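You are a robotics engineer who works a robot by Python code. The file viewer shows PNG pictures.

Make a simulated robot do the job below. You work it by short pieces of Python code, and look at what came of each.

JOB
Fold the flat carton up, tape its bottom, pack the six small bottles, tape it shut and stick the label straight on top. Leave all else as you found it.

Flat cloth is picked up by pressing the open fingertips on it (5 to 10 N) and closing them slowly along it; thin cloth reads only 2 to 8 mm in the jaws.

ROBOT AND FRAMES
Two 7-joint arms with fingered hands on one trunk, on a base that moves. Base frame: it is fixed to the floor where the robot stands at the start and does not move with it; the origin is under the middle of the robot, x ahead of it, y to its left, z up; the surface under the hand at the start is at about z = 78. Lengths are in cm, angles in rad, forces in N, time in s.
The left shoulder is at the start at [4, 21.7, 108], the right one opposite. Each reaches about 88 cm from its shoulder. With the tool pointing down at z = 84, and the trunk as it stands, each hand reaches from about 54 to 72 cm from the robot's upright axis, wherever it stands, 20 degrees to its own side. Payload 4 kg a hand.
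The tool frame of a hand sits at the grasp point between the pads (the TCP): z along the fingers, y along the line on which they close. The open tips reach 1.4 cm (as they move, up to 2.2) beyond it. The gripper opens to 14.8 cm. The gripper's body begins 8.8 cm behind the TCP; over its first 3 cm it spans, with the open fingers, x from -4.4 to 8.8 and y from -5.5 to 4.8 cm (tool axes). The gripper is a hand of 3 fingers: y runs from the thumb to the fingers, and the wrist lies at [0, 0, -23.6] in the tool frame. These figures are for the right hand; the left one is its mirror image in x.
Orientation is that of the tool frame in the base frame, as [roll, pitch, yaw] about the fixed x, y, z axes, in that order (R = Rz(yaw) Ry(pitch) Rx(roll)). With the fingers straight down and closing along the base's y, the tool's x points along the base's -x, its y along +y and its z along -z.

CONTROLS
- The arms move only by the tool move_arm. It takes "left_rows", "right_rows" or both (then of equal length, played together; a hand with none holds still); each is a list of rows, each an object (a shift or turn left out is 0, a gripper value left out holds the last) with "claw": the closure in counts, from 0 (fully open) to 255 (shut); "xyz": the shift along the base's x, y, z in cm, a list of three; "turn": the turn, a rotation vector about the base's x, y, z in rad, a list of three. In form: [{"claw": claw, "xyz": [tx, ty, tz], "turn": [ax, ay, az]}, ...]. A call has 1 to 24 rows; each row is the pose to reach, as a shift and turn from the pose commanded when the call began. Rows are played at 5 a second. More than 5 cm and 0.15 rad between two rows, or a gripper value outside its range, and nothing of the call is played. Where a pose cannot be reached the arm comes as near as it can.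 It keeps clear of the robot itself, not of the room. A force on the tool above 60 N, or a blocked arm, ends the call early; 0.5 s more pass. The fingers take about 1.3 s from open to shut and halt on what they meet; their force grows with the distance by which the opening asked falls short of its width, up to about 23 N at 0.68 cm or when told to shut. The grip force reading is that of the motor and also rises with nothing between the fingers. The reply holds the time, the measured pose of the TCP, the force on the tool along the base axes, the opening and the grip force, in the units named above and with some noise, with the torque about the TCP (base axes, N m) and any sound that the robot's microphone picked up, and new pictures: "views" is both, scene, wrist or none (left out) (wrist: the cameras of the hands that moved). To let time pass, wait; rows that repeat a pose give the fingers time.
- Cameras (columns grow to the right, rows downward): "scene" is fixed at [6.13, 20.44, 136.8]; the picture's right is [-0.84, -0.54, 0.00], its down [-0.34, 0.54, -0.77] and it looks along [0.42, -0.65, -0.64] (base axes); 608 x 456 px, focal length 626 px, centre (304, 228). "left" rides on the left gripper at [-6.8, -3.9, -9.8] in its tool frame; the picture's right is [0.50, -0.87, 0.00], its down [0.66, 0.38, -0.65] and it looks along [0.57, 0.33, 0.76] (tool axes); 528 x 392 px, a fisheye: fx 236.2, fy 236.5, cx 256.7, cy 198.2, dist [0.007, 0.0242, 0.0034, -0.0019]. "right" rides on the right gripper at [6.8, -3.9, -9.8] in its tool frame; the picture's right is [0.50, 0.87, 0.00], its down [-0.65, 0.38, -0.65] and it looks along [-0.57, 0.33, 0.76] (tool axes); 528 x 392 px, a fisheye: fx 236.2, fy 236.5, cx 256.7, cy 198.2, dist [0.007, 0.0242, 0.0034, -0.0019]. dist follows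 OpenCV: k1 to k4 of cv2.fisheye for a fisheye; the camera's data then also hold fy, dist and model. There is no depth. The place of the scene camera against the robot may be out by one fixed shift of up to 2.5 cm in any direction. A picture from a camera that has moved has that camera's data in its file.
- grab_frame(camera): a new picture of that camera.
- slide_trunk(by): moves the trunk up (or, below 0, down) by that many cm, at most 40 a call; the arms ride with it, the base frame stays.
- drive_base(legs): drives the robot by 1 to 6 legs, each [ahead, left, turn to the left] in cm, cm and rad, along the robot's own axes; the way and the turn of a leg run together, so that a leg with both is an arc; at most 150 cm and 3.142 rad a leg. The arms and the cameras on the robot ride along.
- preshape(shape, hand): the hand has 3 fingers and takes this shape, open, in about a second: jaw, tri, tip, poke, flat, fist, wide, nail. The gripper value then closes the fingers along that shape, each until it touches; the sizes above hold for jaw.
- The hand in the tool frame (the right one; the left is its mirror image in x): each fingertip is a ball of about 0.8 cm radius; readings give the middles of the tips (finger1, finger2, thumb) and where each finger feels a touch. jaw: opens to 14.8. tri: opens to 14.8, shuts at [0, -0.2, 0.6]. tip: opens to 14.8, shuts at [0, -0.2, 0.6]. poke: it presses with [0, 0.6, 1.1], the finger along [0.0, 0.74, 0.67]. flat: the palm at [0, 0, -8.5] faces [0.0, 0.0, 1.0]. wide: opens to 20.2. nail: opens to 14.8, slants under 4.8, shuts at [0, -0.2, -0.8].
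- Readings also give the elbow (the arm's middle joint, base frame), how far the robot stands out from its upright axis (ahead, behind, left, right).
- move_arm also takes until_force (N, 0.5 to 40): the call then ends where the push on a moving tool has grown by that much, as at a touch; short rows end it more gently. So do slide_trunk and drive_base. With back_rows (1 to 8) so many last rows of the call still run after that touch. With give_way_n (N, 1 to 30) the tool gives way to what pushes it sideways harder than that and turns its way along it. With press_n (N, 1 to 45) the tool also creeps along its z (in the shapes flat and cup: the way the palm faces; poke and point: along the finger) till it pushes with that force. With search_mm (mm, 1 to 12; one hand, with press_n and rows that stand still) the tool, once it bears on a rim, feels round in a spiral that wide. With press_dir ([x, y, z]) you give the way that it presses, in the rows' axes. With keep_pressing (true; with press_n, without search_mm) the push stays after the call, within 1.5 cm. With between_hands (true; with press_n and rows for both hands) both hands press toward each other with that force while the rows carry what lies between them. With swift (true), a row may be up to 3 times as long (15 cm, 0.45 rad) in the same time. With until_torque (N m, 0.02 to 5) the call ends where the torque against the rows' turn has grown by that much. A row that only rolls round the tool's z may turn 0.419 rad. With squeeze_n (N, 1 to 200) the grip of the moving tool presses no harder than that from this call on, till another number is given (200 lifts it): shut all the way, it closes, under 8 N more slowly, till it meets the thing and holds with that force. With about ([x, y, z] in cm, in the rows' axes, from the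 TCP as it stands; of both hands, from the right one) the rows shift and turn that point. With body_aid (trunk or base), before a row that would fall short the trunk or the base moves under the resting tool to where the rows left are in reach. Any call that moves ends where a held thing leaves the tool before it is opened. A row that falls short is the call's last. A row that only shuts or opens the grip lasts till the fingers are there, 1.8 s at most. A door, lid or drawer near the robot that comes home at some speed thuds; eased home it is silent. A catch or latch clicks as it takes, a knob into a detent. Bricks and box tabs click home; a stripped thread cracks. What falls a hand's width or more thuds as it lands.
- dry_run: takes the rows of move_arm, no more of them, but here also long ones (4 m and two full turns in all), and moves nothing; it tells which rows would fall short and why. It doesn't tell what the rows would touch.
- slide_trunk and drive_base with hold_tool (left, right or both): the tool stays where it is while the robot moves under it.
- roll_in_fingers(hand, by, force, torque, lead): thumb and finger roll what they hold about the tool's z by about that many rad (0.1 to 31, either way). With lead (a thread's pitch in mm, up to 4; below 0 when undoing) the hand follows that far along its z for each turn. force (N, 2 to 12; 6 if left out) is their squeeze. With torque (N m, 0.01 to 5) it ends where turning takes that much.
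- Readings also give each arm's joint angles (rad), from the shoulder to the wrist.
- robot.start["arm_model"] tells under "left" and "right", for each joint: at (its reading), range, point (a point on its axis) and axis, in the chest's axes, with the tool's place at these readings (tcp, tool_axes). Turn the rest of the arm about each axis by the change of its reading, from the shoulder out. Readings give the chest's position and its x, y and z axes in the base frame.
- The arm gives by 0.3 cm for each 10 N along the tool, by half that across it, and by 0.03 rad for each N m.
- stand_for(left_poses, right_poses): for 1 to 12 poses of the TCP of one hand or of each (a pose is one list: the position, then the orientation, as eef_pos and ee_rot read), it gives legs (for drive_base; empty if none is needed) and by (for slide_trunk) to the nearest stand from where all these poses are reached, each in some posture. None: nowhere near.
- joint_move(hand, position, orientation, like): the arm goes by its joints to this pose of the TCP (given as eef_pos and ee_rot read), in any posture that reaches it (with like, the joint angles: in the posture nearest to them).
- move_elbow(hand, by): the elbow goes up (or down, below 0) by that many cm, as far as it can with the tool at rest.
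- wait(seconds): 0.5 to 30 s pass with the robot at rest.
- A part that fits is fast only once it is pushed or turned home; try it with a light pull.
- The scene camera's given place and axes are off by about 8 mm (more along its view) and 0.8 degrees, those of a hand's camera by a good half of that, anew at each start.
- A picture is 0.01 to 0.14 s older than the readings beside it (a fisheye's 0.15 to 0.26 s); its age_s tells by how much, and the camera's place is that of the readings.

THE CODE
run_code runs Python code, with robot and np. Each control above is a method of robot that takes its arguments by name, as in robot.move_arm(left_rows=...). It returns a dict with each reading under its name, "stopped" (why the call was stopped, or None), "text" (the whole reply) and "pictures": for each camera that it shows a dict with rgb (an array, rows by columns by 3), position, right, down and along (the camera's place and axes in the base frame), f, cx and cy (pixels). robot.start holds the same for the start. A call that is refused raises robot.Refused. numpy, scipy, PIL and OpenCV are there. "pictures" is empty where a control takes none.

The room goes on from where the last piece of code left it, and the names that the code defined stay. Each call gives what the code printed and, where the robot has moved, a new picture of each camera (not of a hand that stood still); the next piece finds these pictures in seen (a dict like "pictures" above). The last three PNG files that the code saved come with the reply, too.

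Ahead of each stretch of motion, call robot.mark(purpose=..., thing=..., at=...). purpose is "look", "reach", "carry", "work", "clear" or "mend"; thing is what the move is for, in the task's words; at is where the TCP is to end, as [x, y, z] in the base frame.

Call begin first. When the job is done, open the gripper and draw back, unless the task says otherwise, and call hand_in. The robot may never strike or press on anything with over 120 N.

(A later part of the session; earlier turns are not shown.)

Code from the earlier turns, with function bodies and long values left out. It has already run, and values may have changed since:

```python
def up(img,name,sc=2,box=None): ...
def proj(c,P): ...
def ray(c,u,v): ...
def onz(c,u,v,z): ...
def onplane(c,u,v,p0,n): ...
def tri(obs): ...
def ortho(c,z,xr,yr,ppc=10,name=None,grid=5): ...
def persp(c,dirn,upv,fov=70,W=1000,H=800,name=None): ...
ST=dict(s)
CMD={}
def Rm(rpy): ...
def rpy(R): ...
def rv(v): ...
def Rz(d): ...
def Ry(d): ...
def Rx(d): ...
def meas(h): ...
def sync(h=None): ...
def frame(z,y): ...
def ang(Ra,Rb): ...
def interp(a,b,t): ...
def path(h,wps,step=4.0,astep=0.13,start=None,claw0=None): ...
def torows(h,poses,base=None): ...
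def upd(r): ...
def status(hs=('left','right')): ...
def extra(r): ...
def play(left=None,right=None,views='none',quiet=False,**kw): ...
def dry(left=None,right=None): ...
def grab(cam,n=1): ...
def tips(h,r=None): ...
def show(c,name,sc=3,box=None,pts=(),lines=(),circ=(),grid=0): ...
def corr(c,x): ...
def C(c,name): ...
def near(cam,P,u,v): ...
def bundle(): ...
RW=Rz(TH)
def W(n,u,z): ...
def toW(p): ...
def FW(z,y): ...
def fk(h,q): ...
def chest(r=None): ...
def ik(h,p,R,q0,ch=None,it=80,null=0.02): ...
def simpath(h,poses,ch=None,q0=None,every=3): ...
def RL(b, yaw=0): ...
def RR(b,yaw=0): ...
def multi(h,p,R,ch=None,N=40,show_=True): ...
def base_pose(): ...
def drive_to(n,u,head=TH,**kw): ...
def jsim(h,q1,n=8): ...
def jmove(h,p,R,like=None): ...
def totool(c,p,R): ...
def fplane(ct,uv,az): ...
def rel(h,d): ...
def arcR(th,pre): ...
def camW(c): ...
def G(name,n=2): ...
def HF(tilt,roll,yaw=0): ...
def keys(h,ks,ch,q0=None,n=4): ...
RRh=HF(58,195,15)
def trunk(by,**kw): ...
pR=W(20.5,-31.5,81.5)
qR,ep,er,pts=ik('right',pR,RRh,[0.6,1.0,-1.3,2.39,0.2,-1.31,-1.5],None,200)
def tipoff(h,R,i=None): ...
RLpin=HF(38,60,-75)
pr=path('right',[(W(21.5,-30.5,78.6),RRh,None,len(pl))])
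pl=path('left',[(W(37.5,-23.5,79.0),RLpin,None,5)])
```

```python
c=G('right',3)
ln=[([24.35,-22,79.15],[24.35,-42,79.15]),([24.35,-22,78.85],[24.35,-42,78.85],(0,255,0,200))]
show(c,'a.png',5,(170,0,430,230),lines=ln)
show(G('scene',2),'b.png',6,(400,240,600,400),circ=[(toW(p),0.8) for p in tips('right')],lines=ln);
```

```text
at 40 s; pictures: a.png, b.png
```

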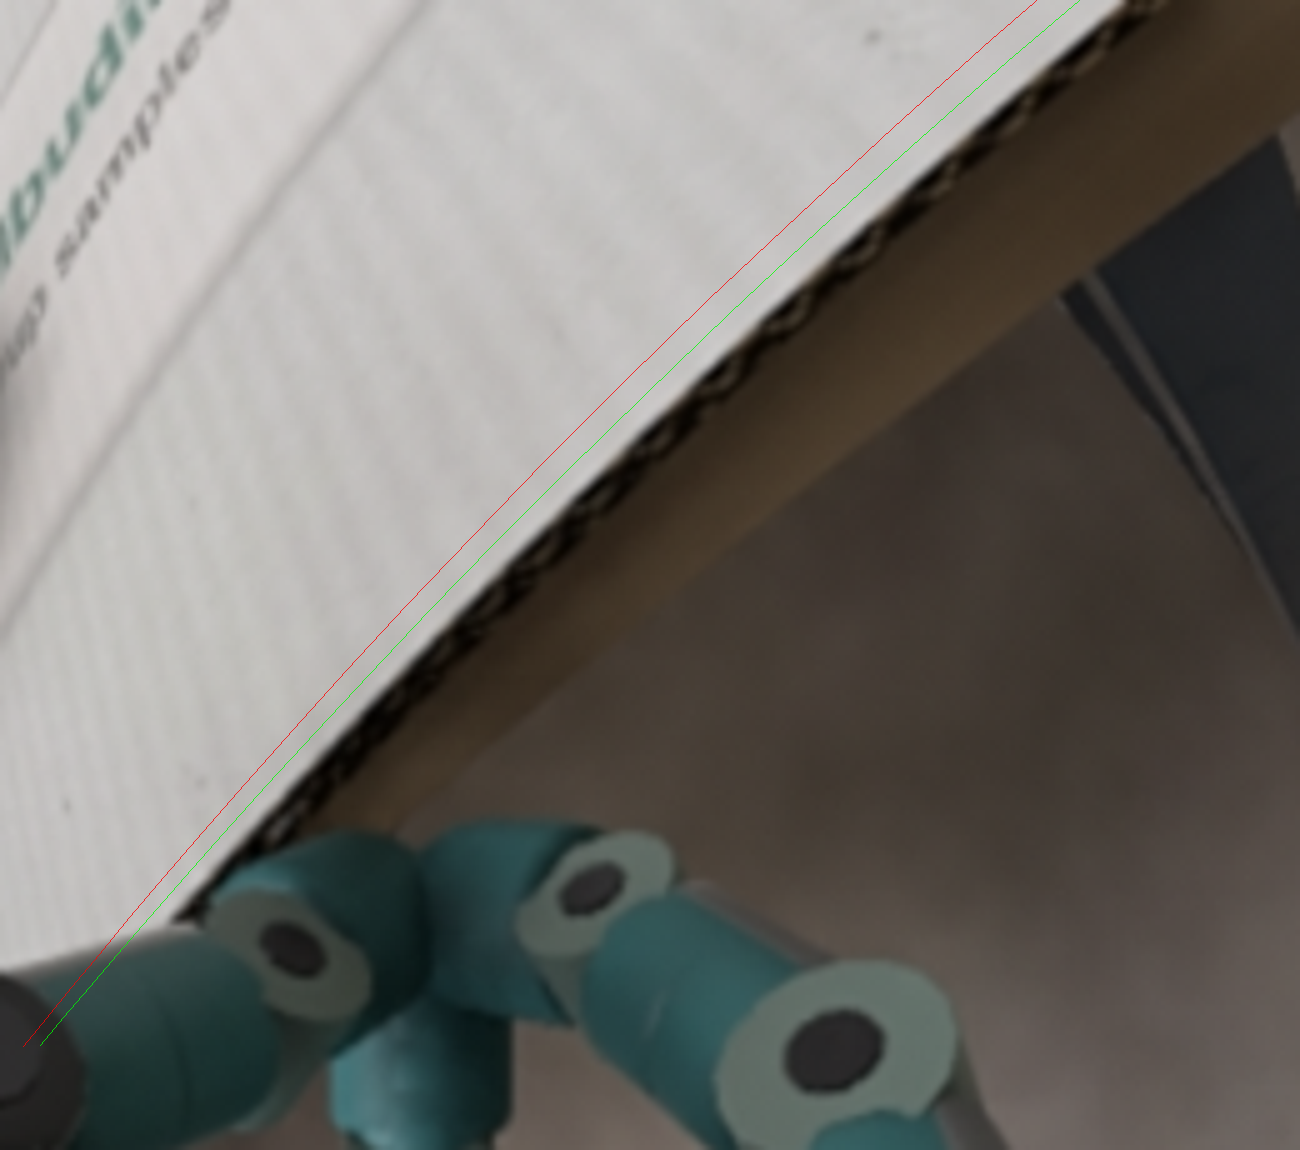

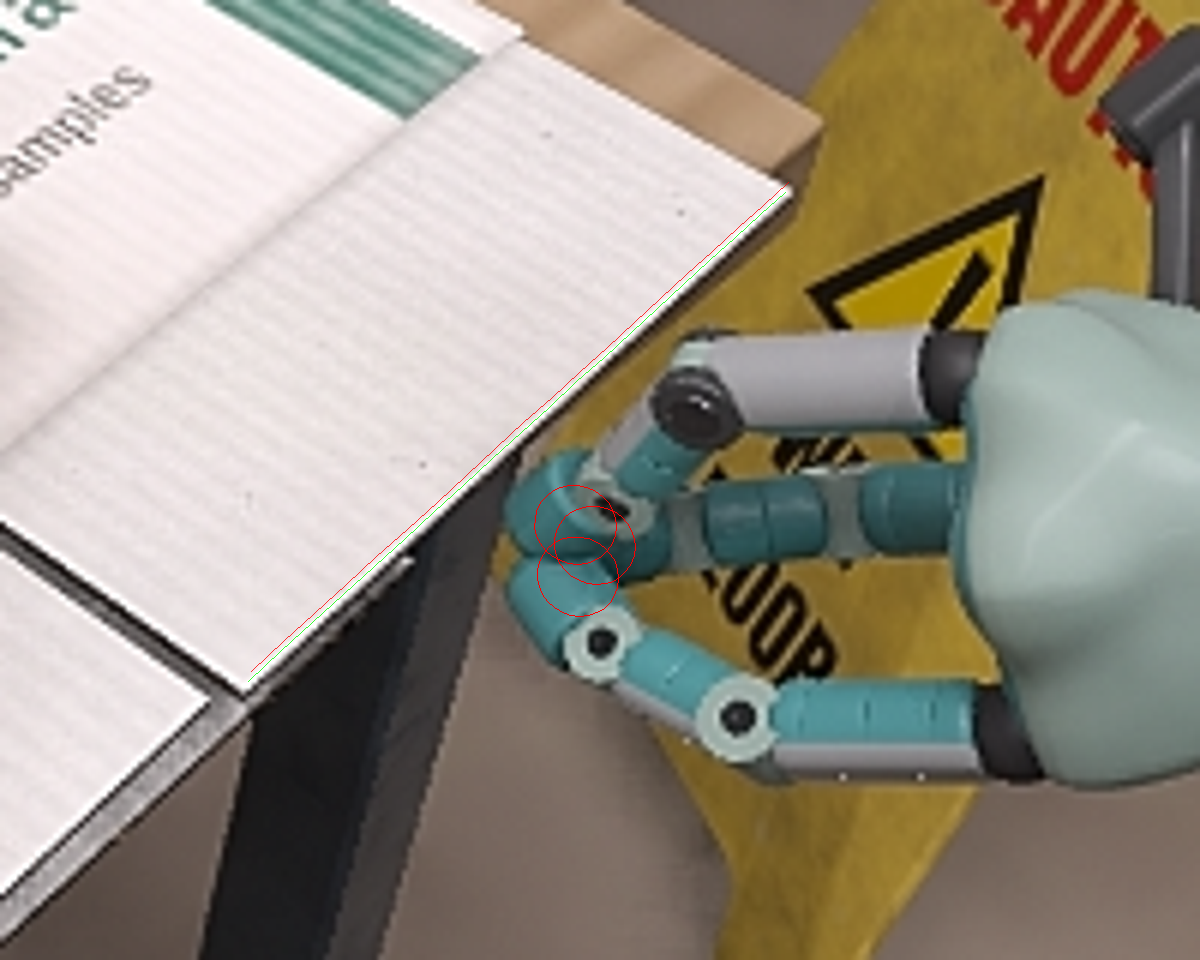

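```python
robot.mark(purpose='work',thing='lift the upper long flap',at=W(25,-30.5,82.5).tolist())
pl=path('left',[(rel('left',(0,0,-0.45)),None,None,2)])
r=play(left=pl,quiet=True); status(['left'])
pr=path('right',[(rel('right',(2.0,0,0)),None,None,8)])
r=play(right=pr,until_force=2)
print(toW(tips('right')))
p0=CMD['right'][0].copy()
if r['stopped']:
    pr=path('right',[(p0+W(*d),None) for d in [(0.2,0,0.1),(0.3,0,0.5),(0.45,0,1.2),(0.7,0,2.0),(1.2,0,3.0)]])
    r=play(right=pr,views='both')
    print(toW(tips('right')))
```

```text
left p [ 31.15 -31.34  80.88] z [ 0.02 -0.62 -0.79] y [ 0.69  0.58 -0.44] F [0.6, 0.6, 7.5] T [0.04, -0.04, 0.01] gap 0.0 gf 23.2 q [1.312, 0.08, -1.62, 0.967, -1.632, 0.901, -1.602] err 0.40 0.007
   > right joints allow a turn about the tool's z of: [4.189, -2.443]
   > stopped in row 6 (right hand): the force on the tool changed by as much as was asked; the commanded pose now lies on the row's line, as far along as the tool got
STOPPED stopped in row 6 (right hand): the force on the tool changed by as much as was asked; the commanded pose now lies on the row's line, as far along as the tool got
right p [ 15.14 -34.9   78.44] z [ 0.85  0.03 -0.53] y [-0.53 -0.02 -0.85] F [0.7, 0.3, -0.4] T [-0.02, -0.04, 0.02] gap 0.01 gf 23.0 q [0.569, 0.946, -1.297, 2.258, 0.152, -1.239, -1.475] err 0.00 0.000
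[[ 22.93 -31.01  77.73]
 [ 22.72 -30.05  77.7 ]
 [ 23.24 -30.48  78.52]]
   > right joints allow a turn about the tool's z of: [4.189, -2.443]
right p [ 16.24 -35.04  81.64] z [ 0.85  0.03 -0.53] y [-0.53 -0.02 -0.85] F [-0.1, -0.6, 0.1] T [0.01, -0.01, 0.02] gap 0.01 gf 23.2 q [0.641, 0.953, -1.272, 2.306, 0.278, -1.297, -1.503] err 0.25 0.000
[[ 24.04 -30.9   80.93]
 [ 23.83 -29.94  80.9 ]
 [ 24.35 -30.37  81.72]]
at 44 s; pictures: scene, right
```

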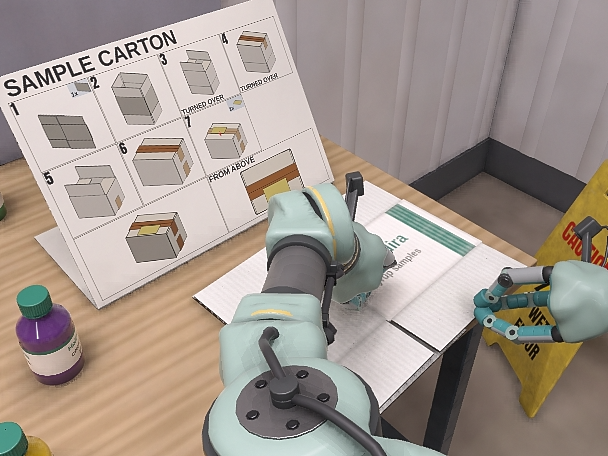

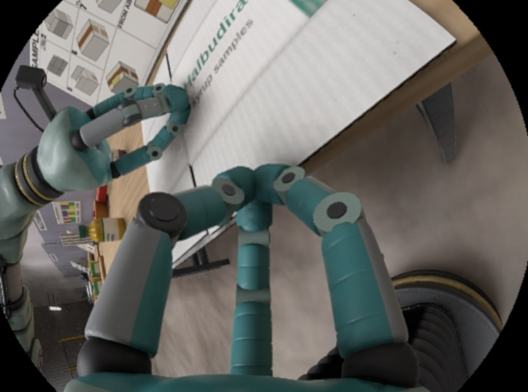

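```python
cw=G('scene',3)
ortho(cw,78.8,(18,58),(-50,0),26,'a.png',grid=2)
show(G('left',2),'b.png',2.6)
show(G('right',2),'c.png',2.6); status()
```

```text
left p [ 31.19 -31.36  80.91] z [ 0.02 -0.61 -0.79] y [ 0.69  0.58 -0.44] F [1.3, 0.1, 2.0] T [-0.01, -0.01, 0.01] gap 0.0 gf 23.5 q [1.316, 0.08, -1.621, 0.967, -1.632, 0.904, -1.602] err 0.43 0.000
right p [ 16.24 -35.04  81.64] z [ 0.85  0.03 -0.53] y [-0.53 -0.02 -0.85] F [-0.1, -0.6, 0.1] T [0.01, -0.01, 0.02] gap 0.01 gf 23.2 q [0.641, 0.953, -1.272, 2.306, 0.278, -1.297, -1.503] err 0.25 0.000
at 44 s; pictures: a.png, b.png, c.png
```

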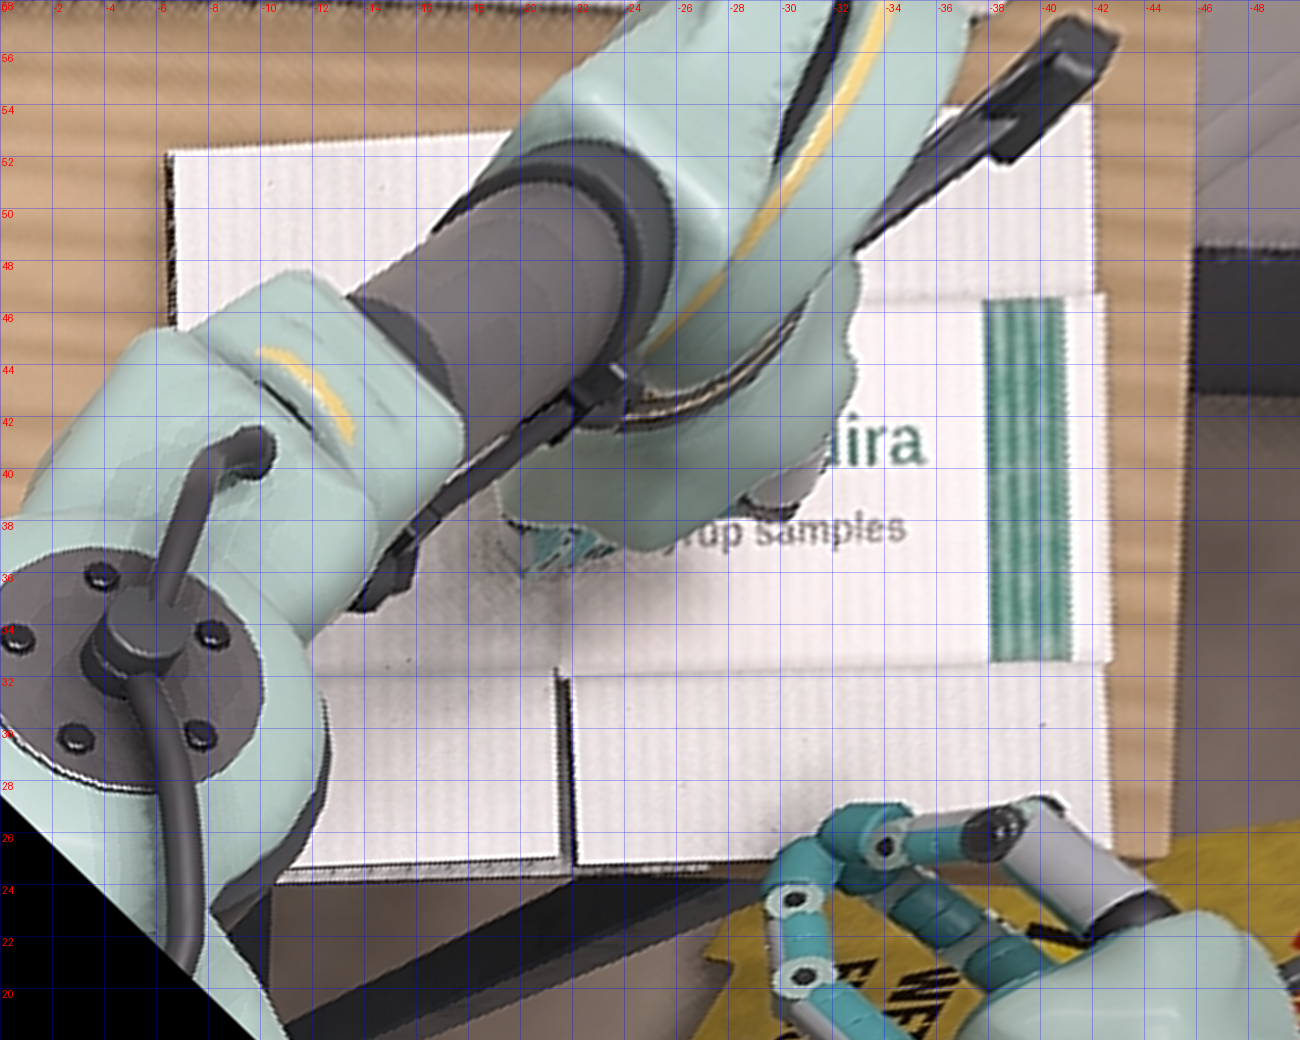

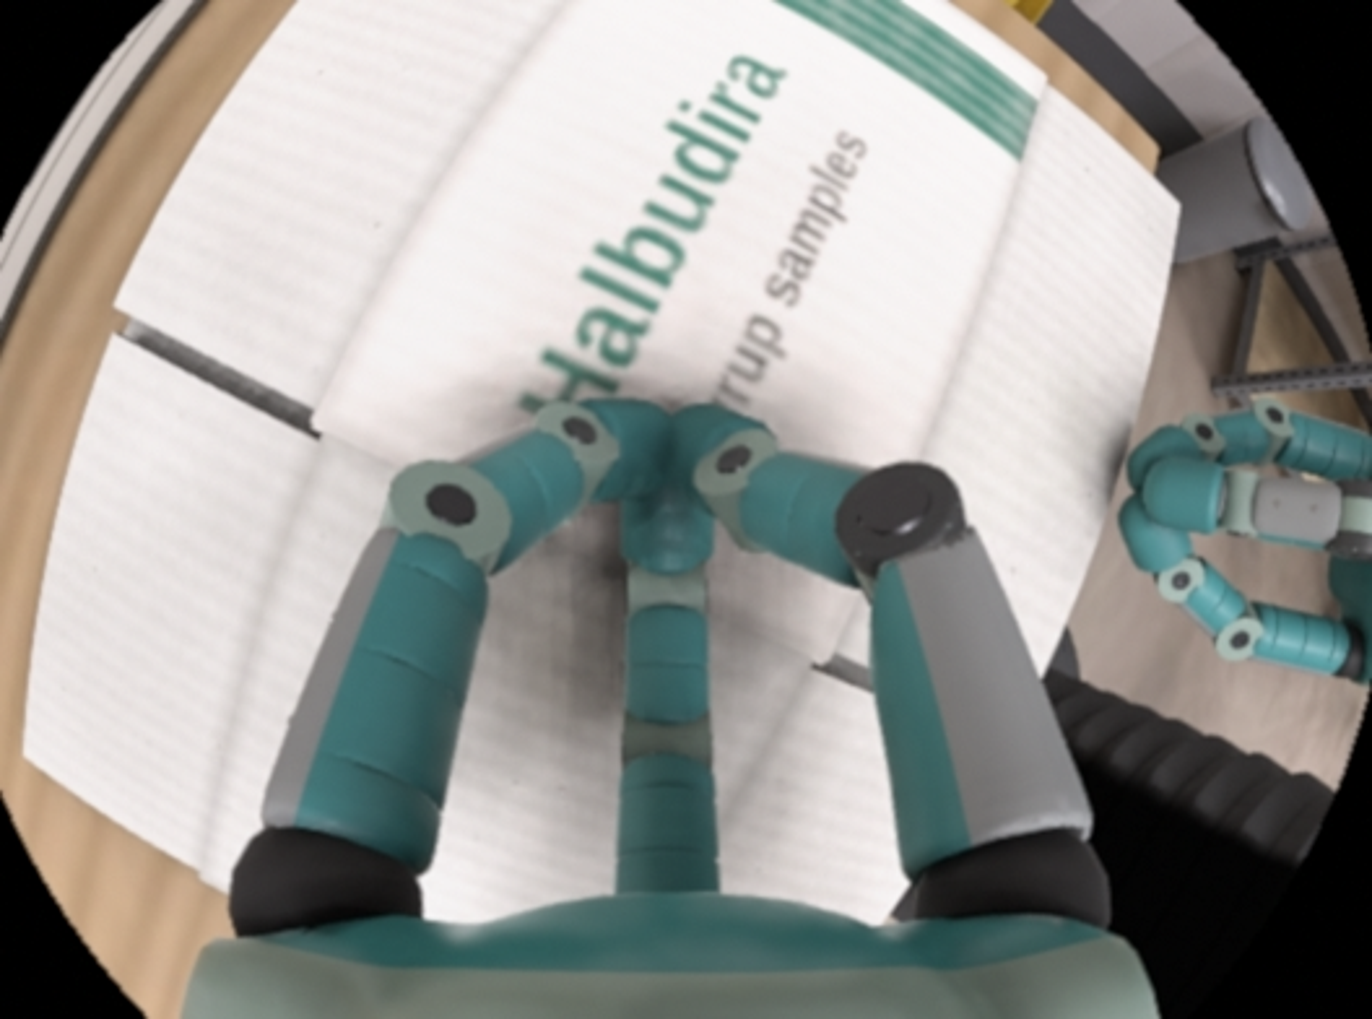

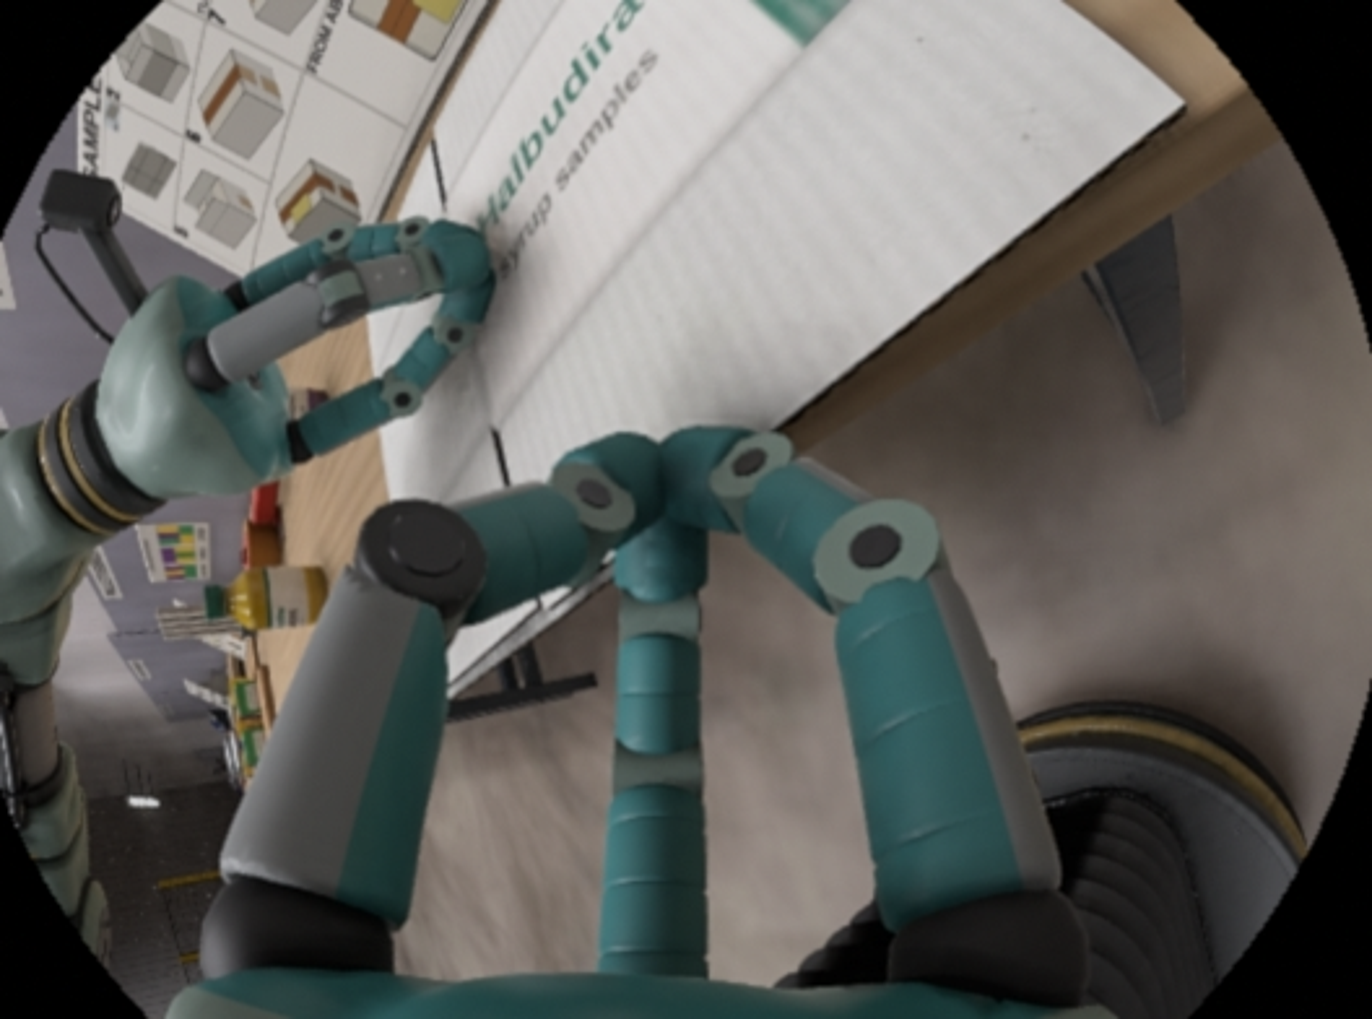

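```python
sync('left')
robot.mark(purpose='mend',thing='lift the upper long flap',at=W(25.5,-30.5,82).tolist())
pl=path('left',[(None,None,None,3)])
r=play(left=pl,press_n=12,press_dir=[0,0,-1],keep_pressing=True); sync('left')
p1=p0+W(0.65,0,0.0)
pr=path('right',[(p0+W(-0.2,0,1.5),None),(p0+W(0,0,0),None,None,2),(p1+W(-0.15,0,0),None),(p1+W(0.15,0,0),None,None,2)])
r=play(right=pr)
pr=path('right',[(p1+W(*d),None) for d in [(0.2,0,0.2),(0.25,0,0.5),(0.35,0,0.9),(0.45,0,1.4),(0.6,0,2.0)]])
r=play(right=pr,views='both'); status(['left'])
print(toW(tips('right')))
```

```text
> left_mean force: [0.14, 0.07, 6.57]
   > left_still pressing with: 12
   > right_mean force: [-0.28, 0.09, 0.23]
   > left joints allow a turn about the tool's z of: [1.222, -4.712]
left p [ 31.3  -31.31  80.75] z [ 0.02 -0.62 -0.79] y [ 0.69  0.58 -0.44] F [-0.5, 0.3, 9.6] T [0.06, -0.02, -0.01] gap 0.0 gf 23.1 q [1.311, 0.079, -1.618, 0.96, -1.628, 0.901, -1.611] err 0.20 0.006
   > left_still pressing with: 12
   > left_touch: [-, [2.21, 1.5, -0.19], -]
   > right joints allow a turn about the tool's z of: [4.189, -2.443]
right p [ 15.75 -34.85  78.67] z [ 0.85  0.03 -0.53] y [-0.53 -0.02 -0.85] F [-1.1, -0.9, -0.9] T [0.02, 0.02, 0.01] gap 0.01 gf 23.0 q [0.583, 0.937, -1.292, 2.239, 0.169, -1.227, -1.487] err 0.37 0.000
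   > left_still pressing with: 12
   > left_touch: [-, [2.32, 1.57, -0.25], -]
   > right joints allow a turn about the tool's z of: [4.189, -2.443]
right p [ 16.14 -35.02  80.38] z [ 0.84  0.03 -0.53] y [-0.53 -0.02 -0.85] F [-2.4, 0.7, -4.7] T [0.02, 0.04, 0.0] gap 0.01 gf 23.2 q [0.621, 0.949, -1.281, 2.276, 0.243, -1.264, -1.501] err 0.28 0.005
left p [ 31.37 -31.52  80.79] z [ 0.02 -0.62 -0.79] y [ 0.69  0.58 -0.44] F [0.7, 0.4, 11.8] T [0.08, -0.03, 0.01] gap 0.0 gf 23.0 q [1.311, 0.077, -1.618, 0.956, -1.628, 0.901, -1.613] err 0.22 0.004
[[ 23.93 -30.9   79.67]
 [ 23.72 -29.94  79.64]
 [ 24.14 -30.37  80.34]]
at 48 s; pictures: scene, right
```

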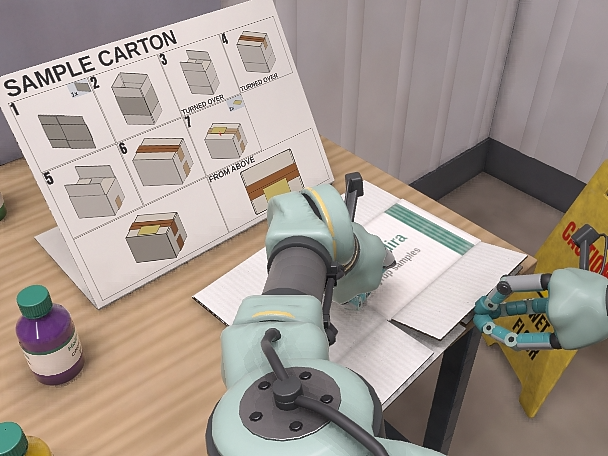

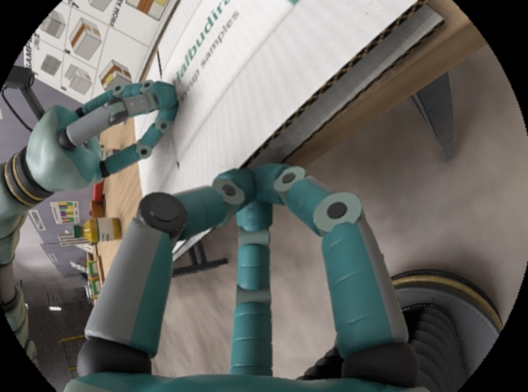

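```python
pl=path('left',[(None,None,None,2)])
r=play(left=pl,press_n=18,press_dir=[0,0,-1],keep_pressing=True,quiet=True); sync('left')
thoff=toW(tipoff('right',RRh,2))
def flapP(phi,a,rr=7.3,u=-30.4):
    phi=np.radians(phi); a=np.radians(a)
    e=np.array([32.2-rr*np.cos(phi),u,79.0+rr*np.sin(phi)])
    return W(*(e-1.05*np.array([np.cos(a),0,np.sin(a)])-[0.25,0,0]-thoff))
print(toW(flapP(17,45)),toW(CMD['right'][0]))
robot.mark(purpose='work',thing='lift the upper long flap',at=flapP(55,15).tolist())
d0=CMD['right'][0]-flapP(17,45)
pr=path('right',[(flapP(ph,a)+d0*k,None) for ph,a,k in [(23,42,1),(30,38,1),(38,32,0.8),(46,24,0.6),(55,15,0.5)]])
r=play(right=pr+[pr[-1]]*2,views='both'); status(['left'])
print(toW(tips('right')))
```

```text
[ 23.69 -30.52  80.43] [ 23.85 -30.6   80.44]
   > left_mean force: [0.6, 2.26, 17.98]
   > left_still pressing with: 18
   > left_touch: [-, [2.23, 1.39, -0.23], -]
   > right_mean force: [-3.74, 0.29, -2.22]
   > right joints allow a turn about the tool's z of: [4.189, -2.443]
right p [ 18.64 -35.62  84.8 ] z [ 0.85  0.03 -0.53] y [-0.53 -0.02 -0.85] F [-3.4, 0.1, -2.1] T [0.02, 0.02, 0.0] gap 0.01 gf 23.1 q [0.745, 0.953, -1.244, 2.3, 0.429, -1.311, -1.55] err 0.14 0.001
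left p [ 31.25 -31.28  80.62] z [ 0.02 -0.62 -0.79] y [ 0.69  0.58 -0.44] F [0.8, 2.0, 18.6] T [0.16, 0.0, 0.0] gap 0.0 gf 22.5 q [1.309, 0.072, -1.616, 0.942, -1.625, 0.902, -1.623] err 0.04 0.003
[[ 26.51 -30.92  84.09]
 [ 26.29 -29.96  84.06]
 [ 26.71 -30.39  84.76]]
at 51 s; pictures: scene, right
```

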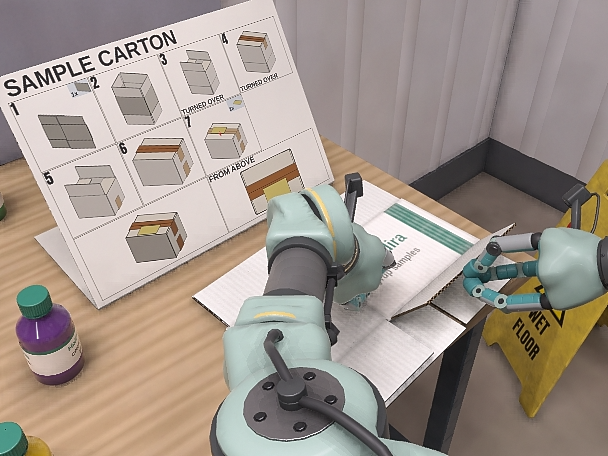

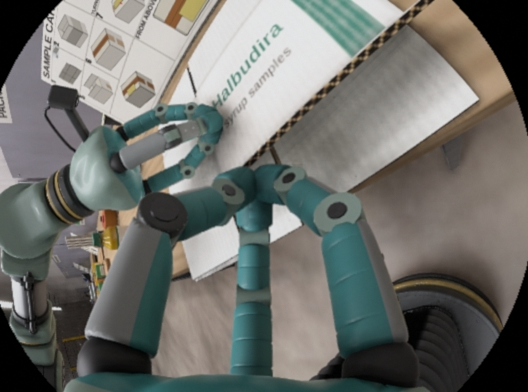

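```python
def handpts(h,p,R,rt=0.6):
    """spheres (center,radius,name) in W frame"""
    t=np.clip((rt-0.85)/7.35,-0.05,1.5); out=[]
    ch_=[(3.7,-9.0,1.1),(4.3+2.1*t+1.2*t*(1-t),-4.1-0.8*t,1.1),(2.5+5.0*t+0.8*t*(1-t),-1.4-0.6*t,0.95),(rt,0.6,0.95)]
    for az,nm in ((30,'fa'),(150,'fb'),(-90,'th')):
        e=np.array([np.cos(np.radians(az)),np.sin(np.radians(az)),0])
        for i in range(3):
            for s_ in np.linspace(0,1,4)[(1 if i else 0):]:
                a=np.array(ch_[i])*(1-s_)+np.array(ch_[i+1])*s_
                out.append((e*a[0]+[0,0,a[1]],a[2],nm+str(i)))
        out.append((e*2.8+[0,0,-11],2.2,'palm'))
    for z,rr in ((-12.5,4.2),(-16,3.6),(-20,4.8),(-23.6,5.5)): out.append((np.array([0,0,z]),rr,'body'))
    sx=1 if h=='right' else -1
    out.append((np.array([sx*7.2,-4.15,-10.5]),1.9,'cam')); out.append((np.array([sx*5,-2.9,-12]),1.0,'cam'))
    return [(toW(p+R@c),rr,nm) for c,rr,nm in out]
hp=handpts('left',*meas('left'))
for phi in (90,100,110):
    d=np.array([-np.cos(np.radians(phi)),0,np.sin(np.radians(phi))]); best=[]
    for c_,rr,nm in hp:
        q=np.array([32.1,np.clip(c_[1],-42.5,-21.9),79.0]); q=q+d*np.clip((c_-q)@d,0,7.4); best.append((round(np.linalg.norm(c_-q)-rr-0.15,1),nm))
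    print(phi,sorted(best)[:2])
show(G('scene',1),'a.png',3,(200,150,608,456),circ=[(c_,rr) for c_,rr,nm in handpts('right',*meas('right'))]);
```

```text
90 [(np.float64(1.1), 'th0'), (np.float64(1.2), 'th0')]
100 [(np.float64(-0.1), 'th0'), (np.float64(0.0), 'th0')]
110 [(np.float64(-1.2), 'th0'), (np.float64(-0.4), 'th1')]
at 51 s; pictures: a.png
```

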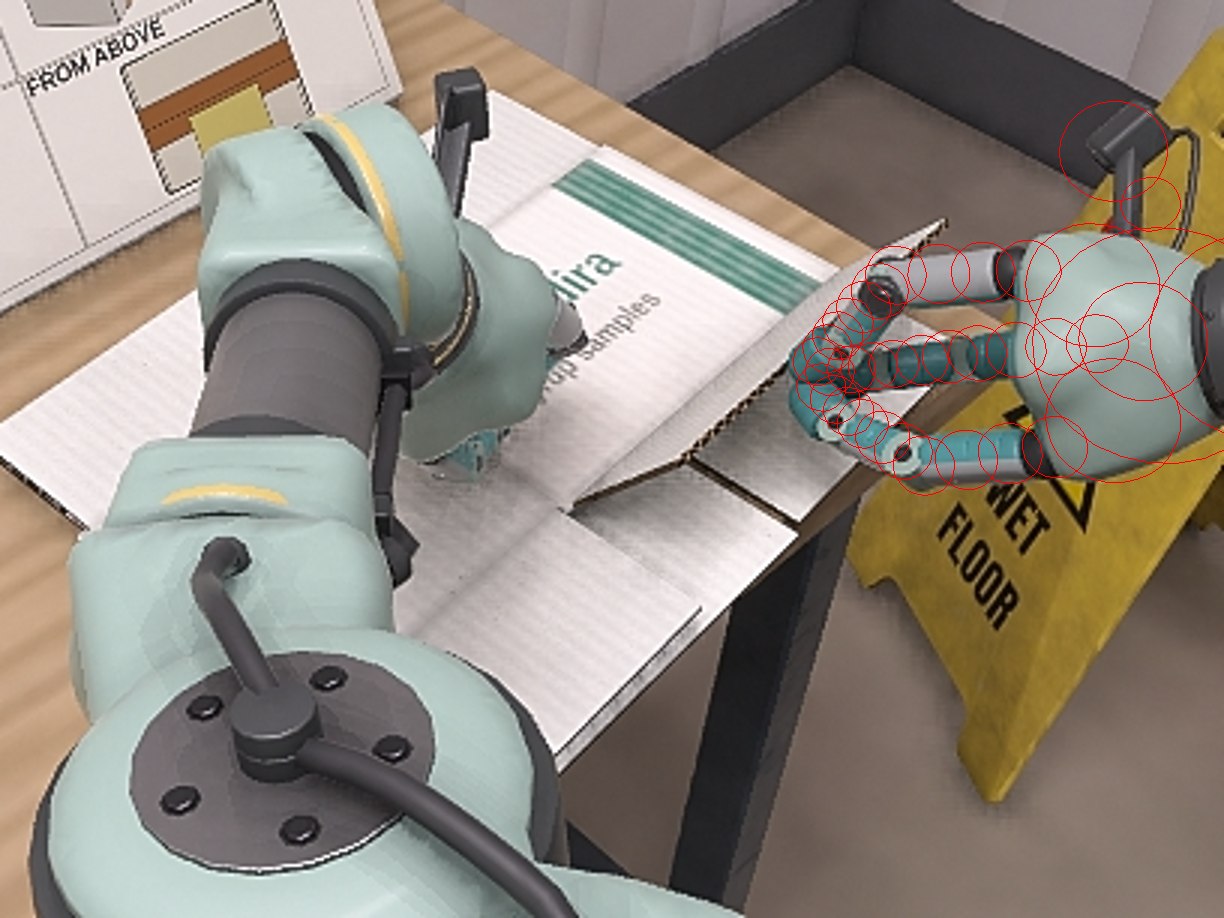

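```python
robot.mark(purpose='work',thing='fold the upper long flap upright',at=flapP(97,-10,6.7).tolist())
pr=path('right',[(flapP(ph,a,rr),None) for ph,a,rr in [(65,8,7.1),(76,0,6.9),(87,-5,6.8),(97,-10,6.7)]])
r=play(right=pr+[pr[-1]]*2,views='scene'); cA=camW(C(r['pictures']['scene'],'scene'))
robot.mark(purpose='reach',thing='lower long flap',at=W(27.5,-25.5,82).tolist())
pr=path('right',[(W(28,-29,84.5),None),(W(27.5,-26,82.0),None,None,2)])
r=play(right=pr,views='both')
cB=camW(C(r['pictures']['scene'],'scene'))
show(cA,'a.png',5,(340,180,560,380),grid=20);show(cB,'b.png',5,(340,180,560,380),grid=20);
```

```text
> left_mean force: [0.96, 1.6, 18.09]
   > left_still pressing with: 18
   > left_touch: [-, [2.19, 1.47, -0.23], -]
   > right_mean force: [-3.43, 1.64, 0.17]
   > right joints allow a turn about the tool's z of: [4.189, -2.269]
right p [ 23.39 -36.61  86.38] z [ 0.85  0.03 -0.53] y [-0.53 -0.02 -0.85] F [-3.8, 2.1, 0.3] T [0.02, 0.01, 0.02] gap 0.01 gf 23.3 q [0.852, 0.908, -1.237, 2.164, 0.517, -1.227, -1.637] err 0.55 0.005
   > left_still pressing with: 18
   > left_touch: [-, [2.2, 1.38, -0.21], -]
   > right_touch: [-, -, [0.25, -2.72, -1.32]]
   > right joints allow a turn about the tool's z of: [3.316, -2.443]
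right p [ 20.88 -31.24  82.11] z [ 0.85  0.03 -0.53] y [-0.53 -0.02 -0.85] F [-2.1, 0.5, -0.1] T [0.02, -0.03, -0.01] gap 0.01 gf 22.9 q [0.719, 0.787, -1.271, 2.203, 0.374, -1.381, -1.531] err 0.31 0.003
at 53 s; pictures: scene, right, a.png, b.png
```

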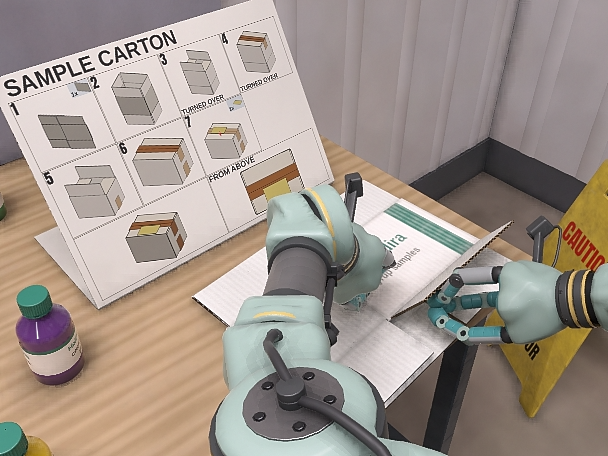

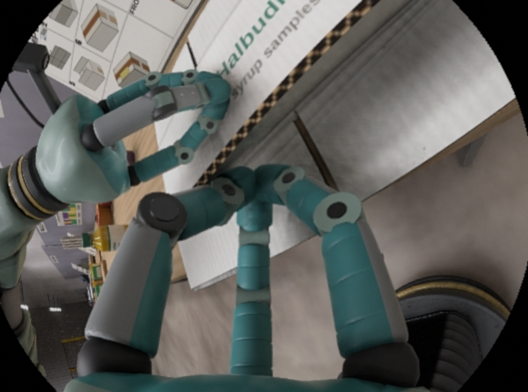

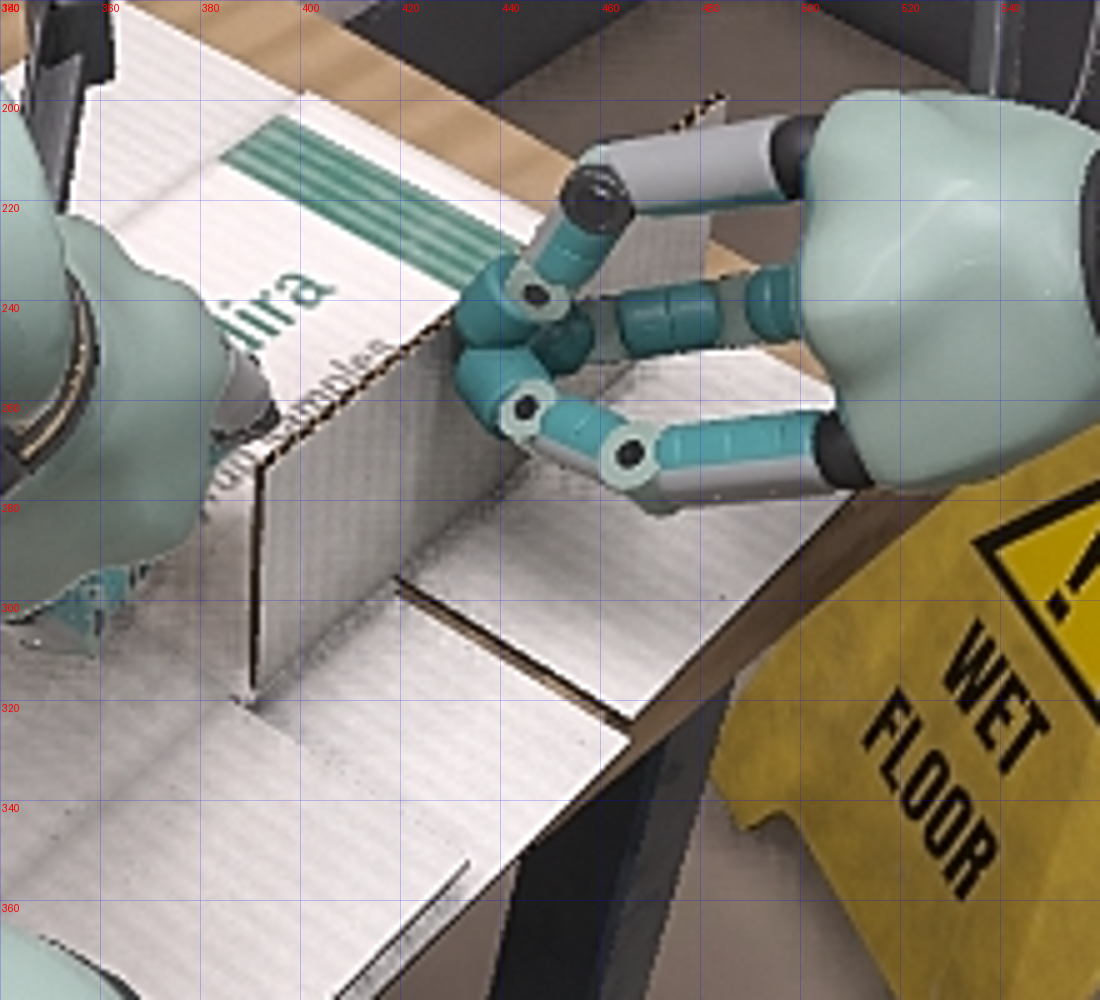

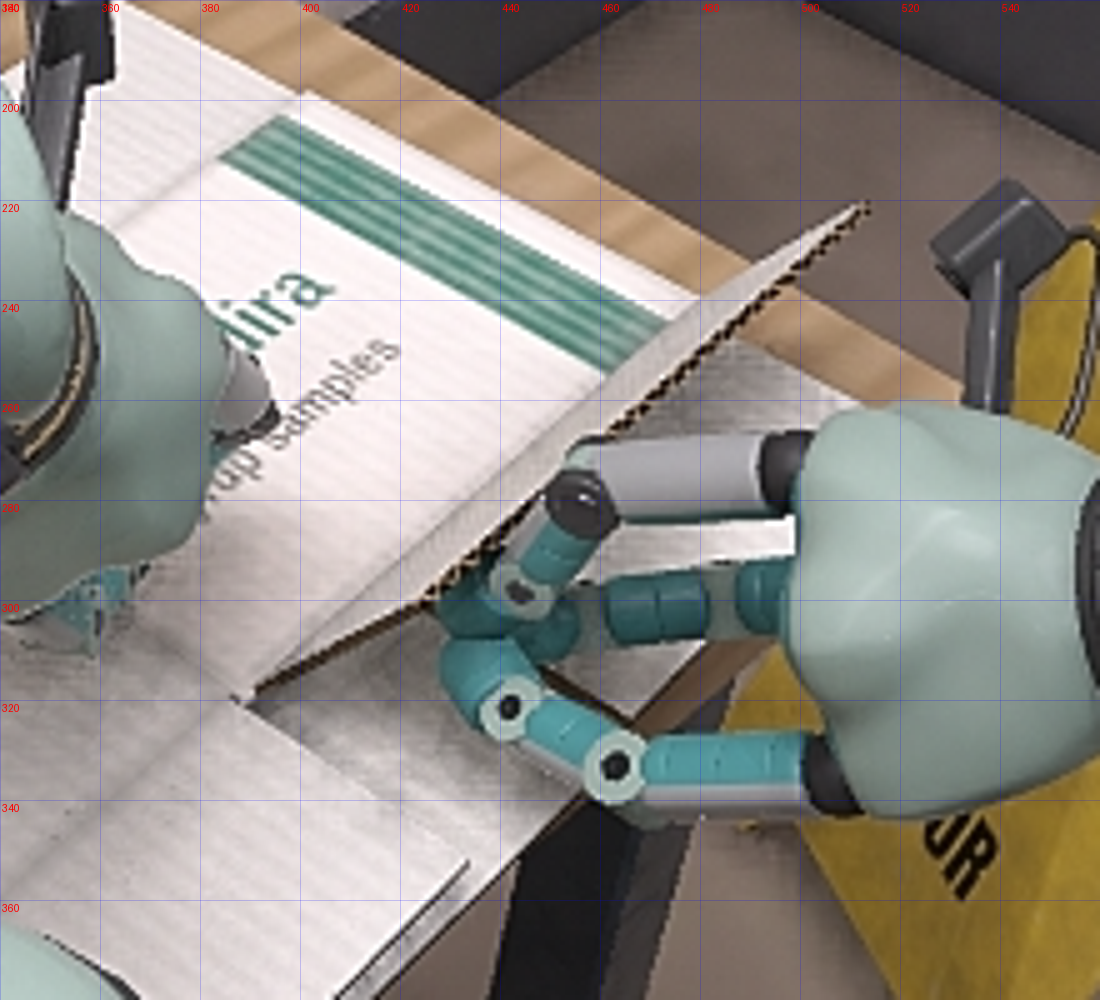

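```python
LL,WW,HH,FL=21.0,14.8,14.1,7.35
def carton(th,fl=None):
    """panels in the carton frame: x along the tube (0 = middle; -x = bottom end), y toward A's side, z normal of the ground wall; origin on hinge A.
    fl: dict name->fold angle in deg (+ = outward); names: bG bR bT bL (bottom end) tG tR tT tL (top end)"""
    fl=fl or {}; t=np.radians(th)
    A=np.array([0,0.]); B=np.array([-LL,0]); D=np.array([-WW*np.cos(t),WW*np.sin(t)]); Cc=B+D; out={}
    for nm,p,q,h in (('G',A,B,HH/2),('R',B,Cc,HH/2-0.3),('T',Cc,D,HH/2),('L',D,A,HH/2-0.3)):
        e=(q-p)/np.linalg.norm(q-p); e3=np.array([0,*e]); nn=np.array([0,-e[1],e[0]]); P=np.array([0,*p]); Q=np.array([0,*q]); X=np.array([1.,0,0])
        out[nm]=np.array([P-X*h,Q-X*h,Q+X*h,P+X*h])
        for en,sg in (('b',-1),('t',1)):
            a=np.radians(fl.get(en+nm,0)); d=sg*X*np.cos(a)+nn*np.sin(a); p2=P+e3*0.27+sg*X*h; q2=Q-e3*0.27+sg*X*h
            out[en+nm]=np.array([p2,q2,q2+d*FL,p2+d*FL])
    return out
def place(pn,R,t): return {k:v@R.T+t for k,v in pn.items()}
def rectdist(c,r):
    e1=r[1]-r[0]; e2=r[3]-r[0]; a=np.clip((c-r[0])@e1/(e1@e1),0,1); b=np.clip((c-r[0])@e2/(e2@e2),0,1)
    return np.linalg.norm(c-(r[0]+a*e1+b*e2))
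def clear(hp,pn,skip=(),n=2):
    o=[(round(float(rectdist(c,r)-rr-0.15),1),nm,k) for c,rr,nm in hp for k,r in pn.items() if k not in skip]
    o.sort(); res=[]
    for x in o:
        if all(x[2]!=y[2] for y in res): res.append(x)
        if len(res)>=n: break
    return res
def hh(a,b): return min((round(float(np.linalg.norm(c1-c2)-r1-r2),1),n1,n2) for c1,r1,n1 in a for c2,r2,n2 in b)
def plines(pn,keys=None,col=(255,0,0,200)): return [(r[i],r[(i+1)%4],col) for k,r in pn.items() if keys is None or k in keys for i in range(4)]
Rc=Rz(1.3); tc=np.array([38.7,-6.6,78.2])
pn=place(carton(2.7,{'bT':57}),Rc,tc)
show(cB,'a.png',3.5,(180,160,560,440),lines=plines(pn))
for tilt,roll in ((58,0),(45,0),(45,15),(40,20)):
  for pu in (-25,-22.5,-19):
    R=HF(tilt,195+roll,15); p=W(29.2,pu,78.3+0.85-min(toW(tipoff('right',R))[:,2]))
    hp=handpts('right',p,R); s_=''
    for th in (3,15,25,35,50,70,90,110,125):
        cl=clear(hp,place(carton(th,{'bT':100}),Rc,tc),('bG',),1)[0]; s_+=' %d:%.1f%s'%(th,cl[0],cl[2])
    print(tilt,roll,pu,s_)
```

```text
58 0 -25  3:0.5bR 15:0.3bR 25:-0.1bR 35:-0.6bR 50:-1.2bR 70:-0.9bR 90:-0.9bR 110:-1.1bR 125:-1.0bR
58 0 -22.5  3:-0.6bL 15:0.5bL 25:0.9bR 35:0.9bR 50:0.6bR 70:-1.2bR 90:-0.5bR 110:-1.2bR 125:-1.1bR
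58 0 -19  3:-0.6bL 15:-0.8bL 25:-0.8bL 35:-0.3bL 50:1.4G 70:1.4G 90:-1.5bR 110:1.4bR 125:0.1bR
45 0 -25  3:0.9bR 15:0.7bL 25:0.8bR 35:0.3bR 50:-0.6bR 70:-1.3bR 90:-0.9bR 110:-1.2bR 125:-1.1bR
45 0 -22.5  3:-0.4bL 15:-0.3bL 25:1.3bL 35:1.5G 50:1.3bR 70:-0.5bR 90:-0.6bR 110:-0.9bR 125:-1.2bR
45 0 -19  3:-0.7bL 15:-1.2bL 25:-1.0bL 35:-0.6bL 50:1.5G 70:1.5G 90:-1.3bR 110:0.7bR 125:-0.9bR
45 15 -25  3:1.1bT 15:1.2bR 25:1.2bR 35:0.8bR 50:-0.2bR 70:-1.2bR 90:-0.8bR 110:-0.9bR 125:-1.0bR
45 15 -22.5  3:-0.4bL 15:-0.0bL 25:0.4bL 35:1.6G 50:1.6G 70:0.6bR 90:-0.9bR 110:-1.1bR 125:-1.2bR
45 15 -19  3:-0.6bL 15:-0.7bL 25:-1.0bL 35:-1.0bL 50:1.5G 70:1.5G 90:0.3bR 110:0.1bR 125:-1.0bR
40 20 -25  3:1.2T 15:1.2T 25:1.3bR 35:1.2bR 50:0.1bR 70:-1.2bR 90:-0.8bR 110:-1.2bR 125:-1.0bR
40 20 -22.5  3:-0.3bL 15:-0.2bL 25:0.0bL 35:1.2bL 50:1.6G 70:0.8bR 90:-1.7bR 110:-1.2bR 125:-1.0bR
40 20 -19  3:-0.7bL 15:-0.7bL 25:-1.0bL 35:-1.2bL 50:1.0bL 70:1.2T 90:1.1bR 110:-0.3bR 125:-1.5bR
at 53 s; pictures: a.png
```

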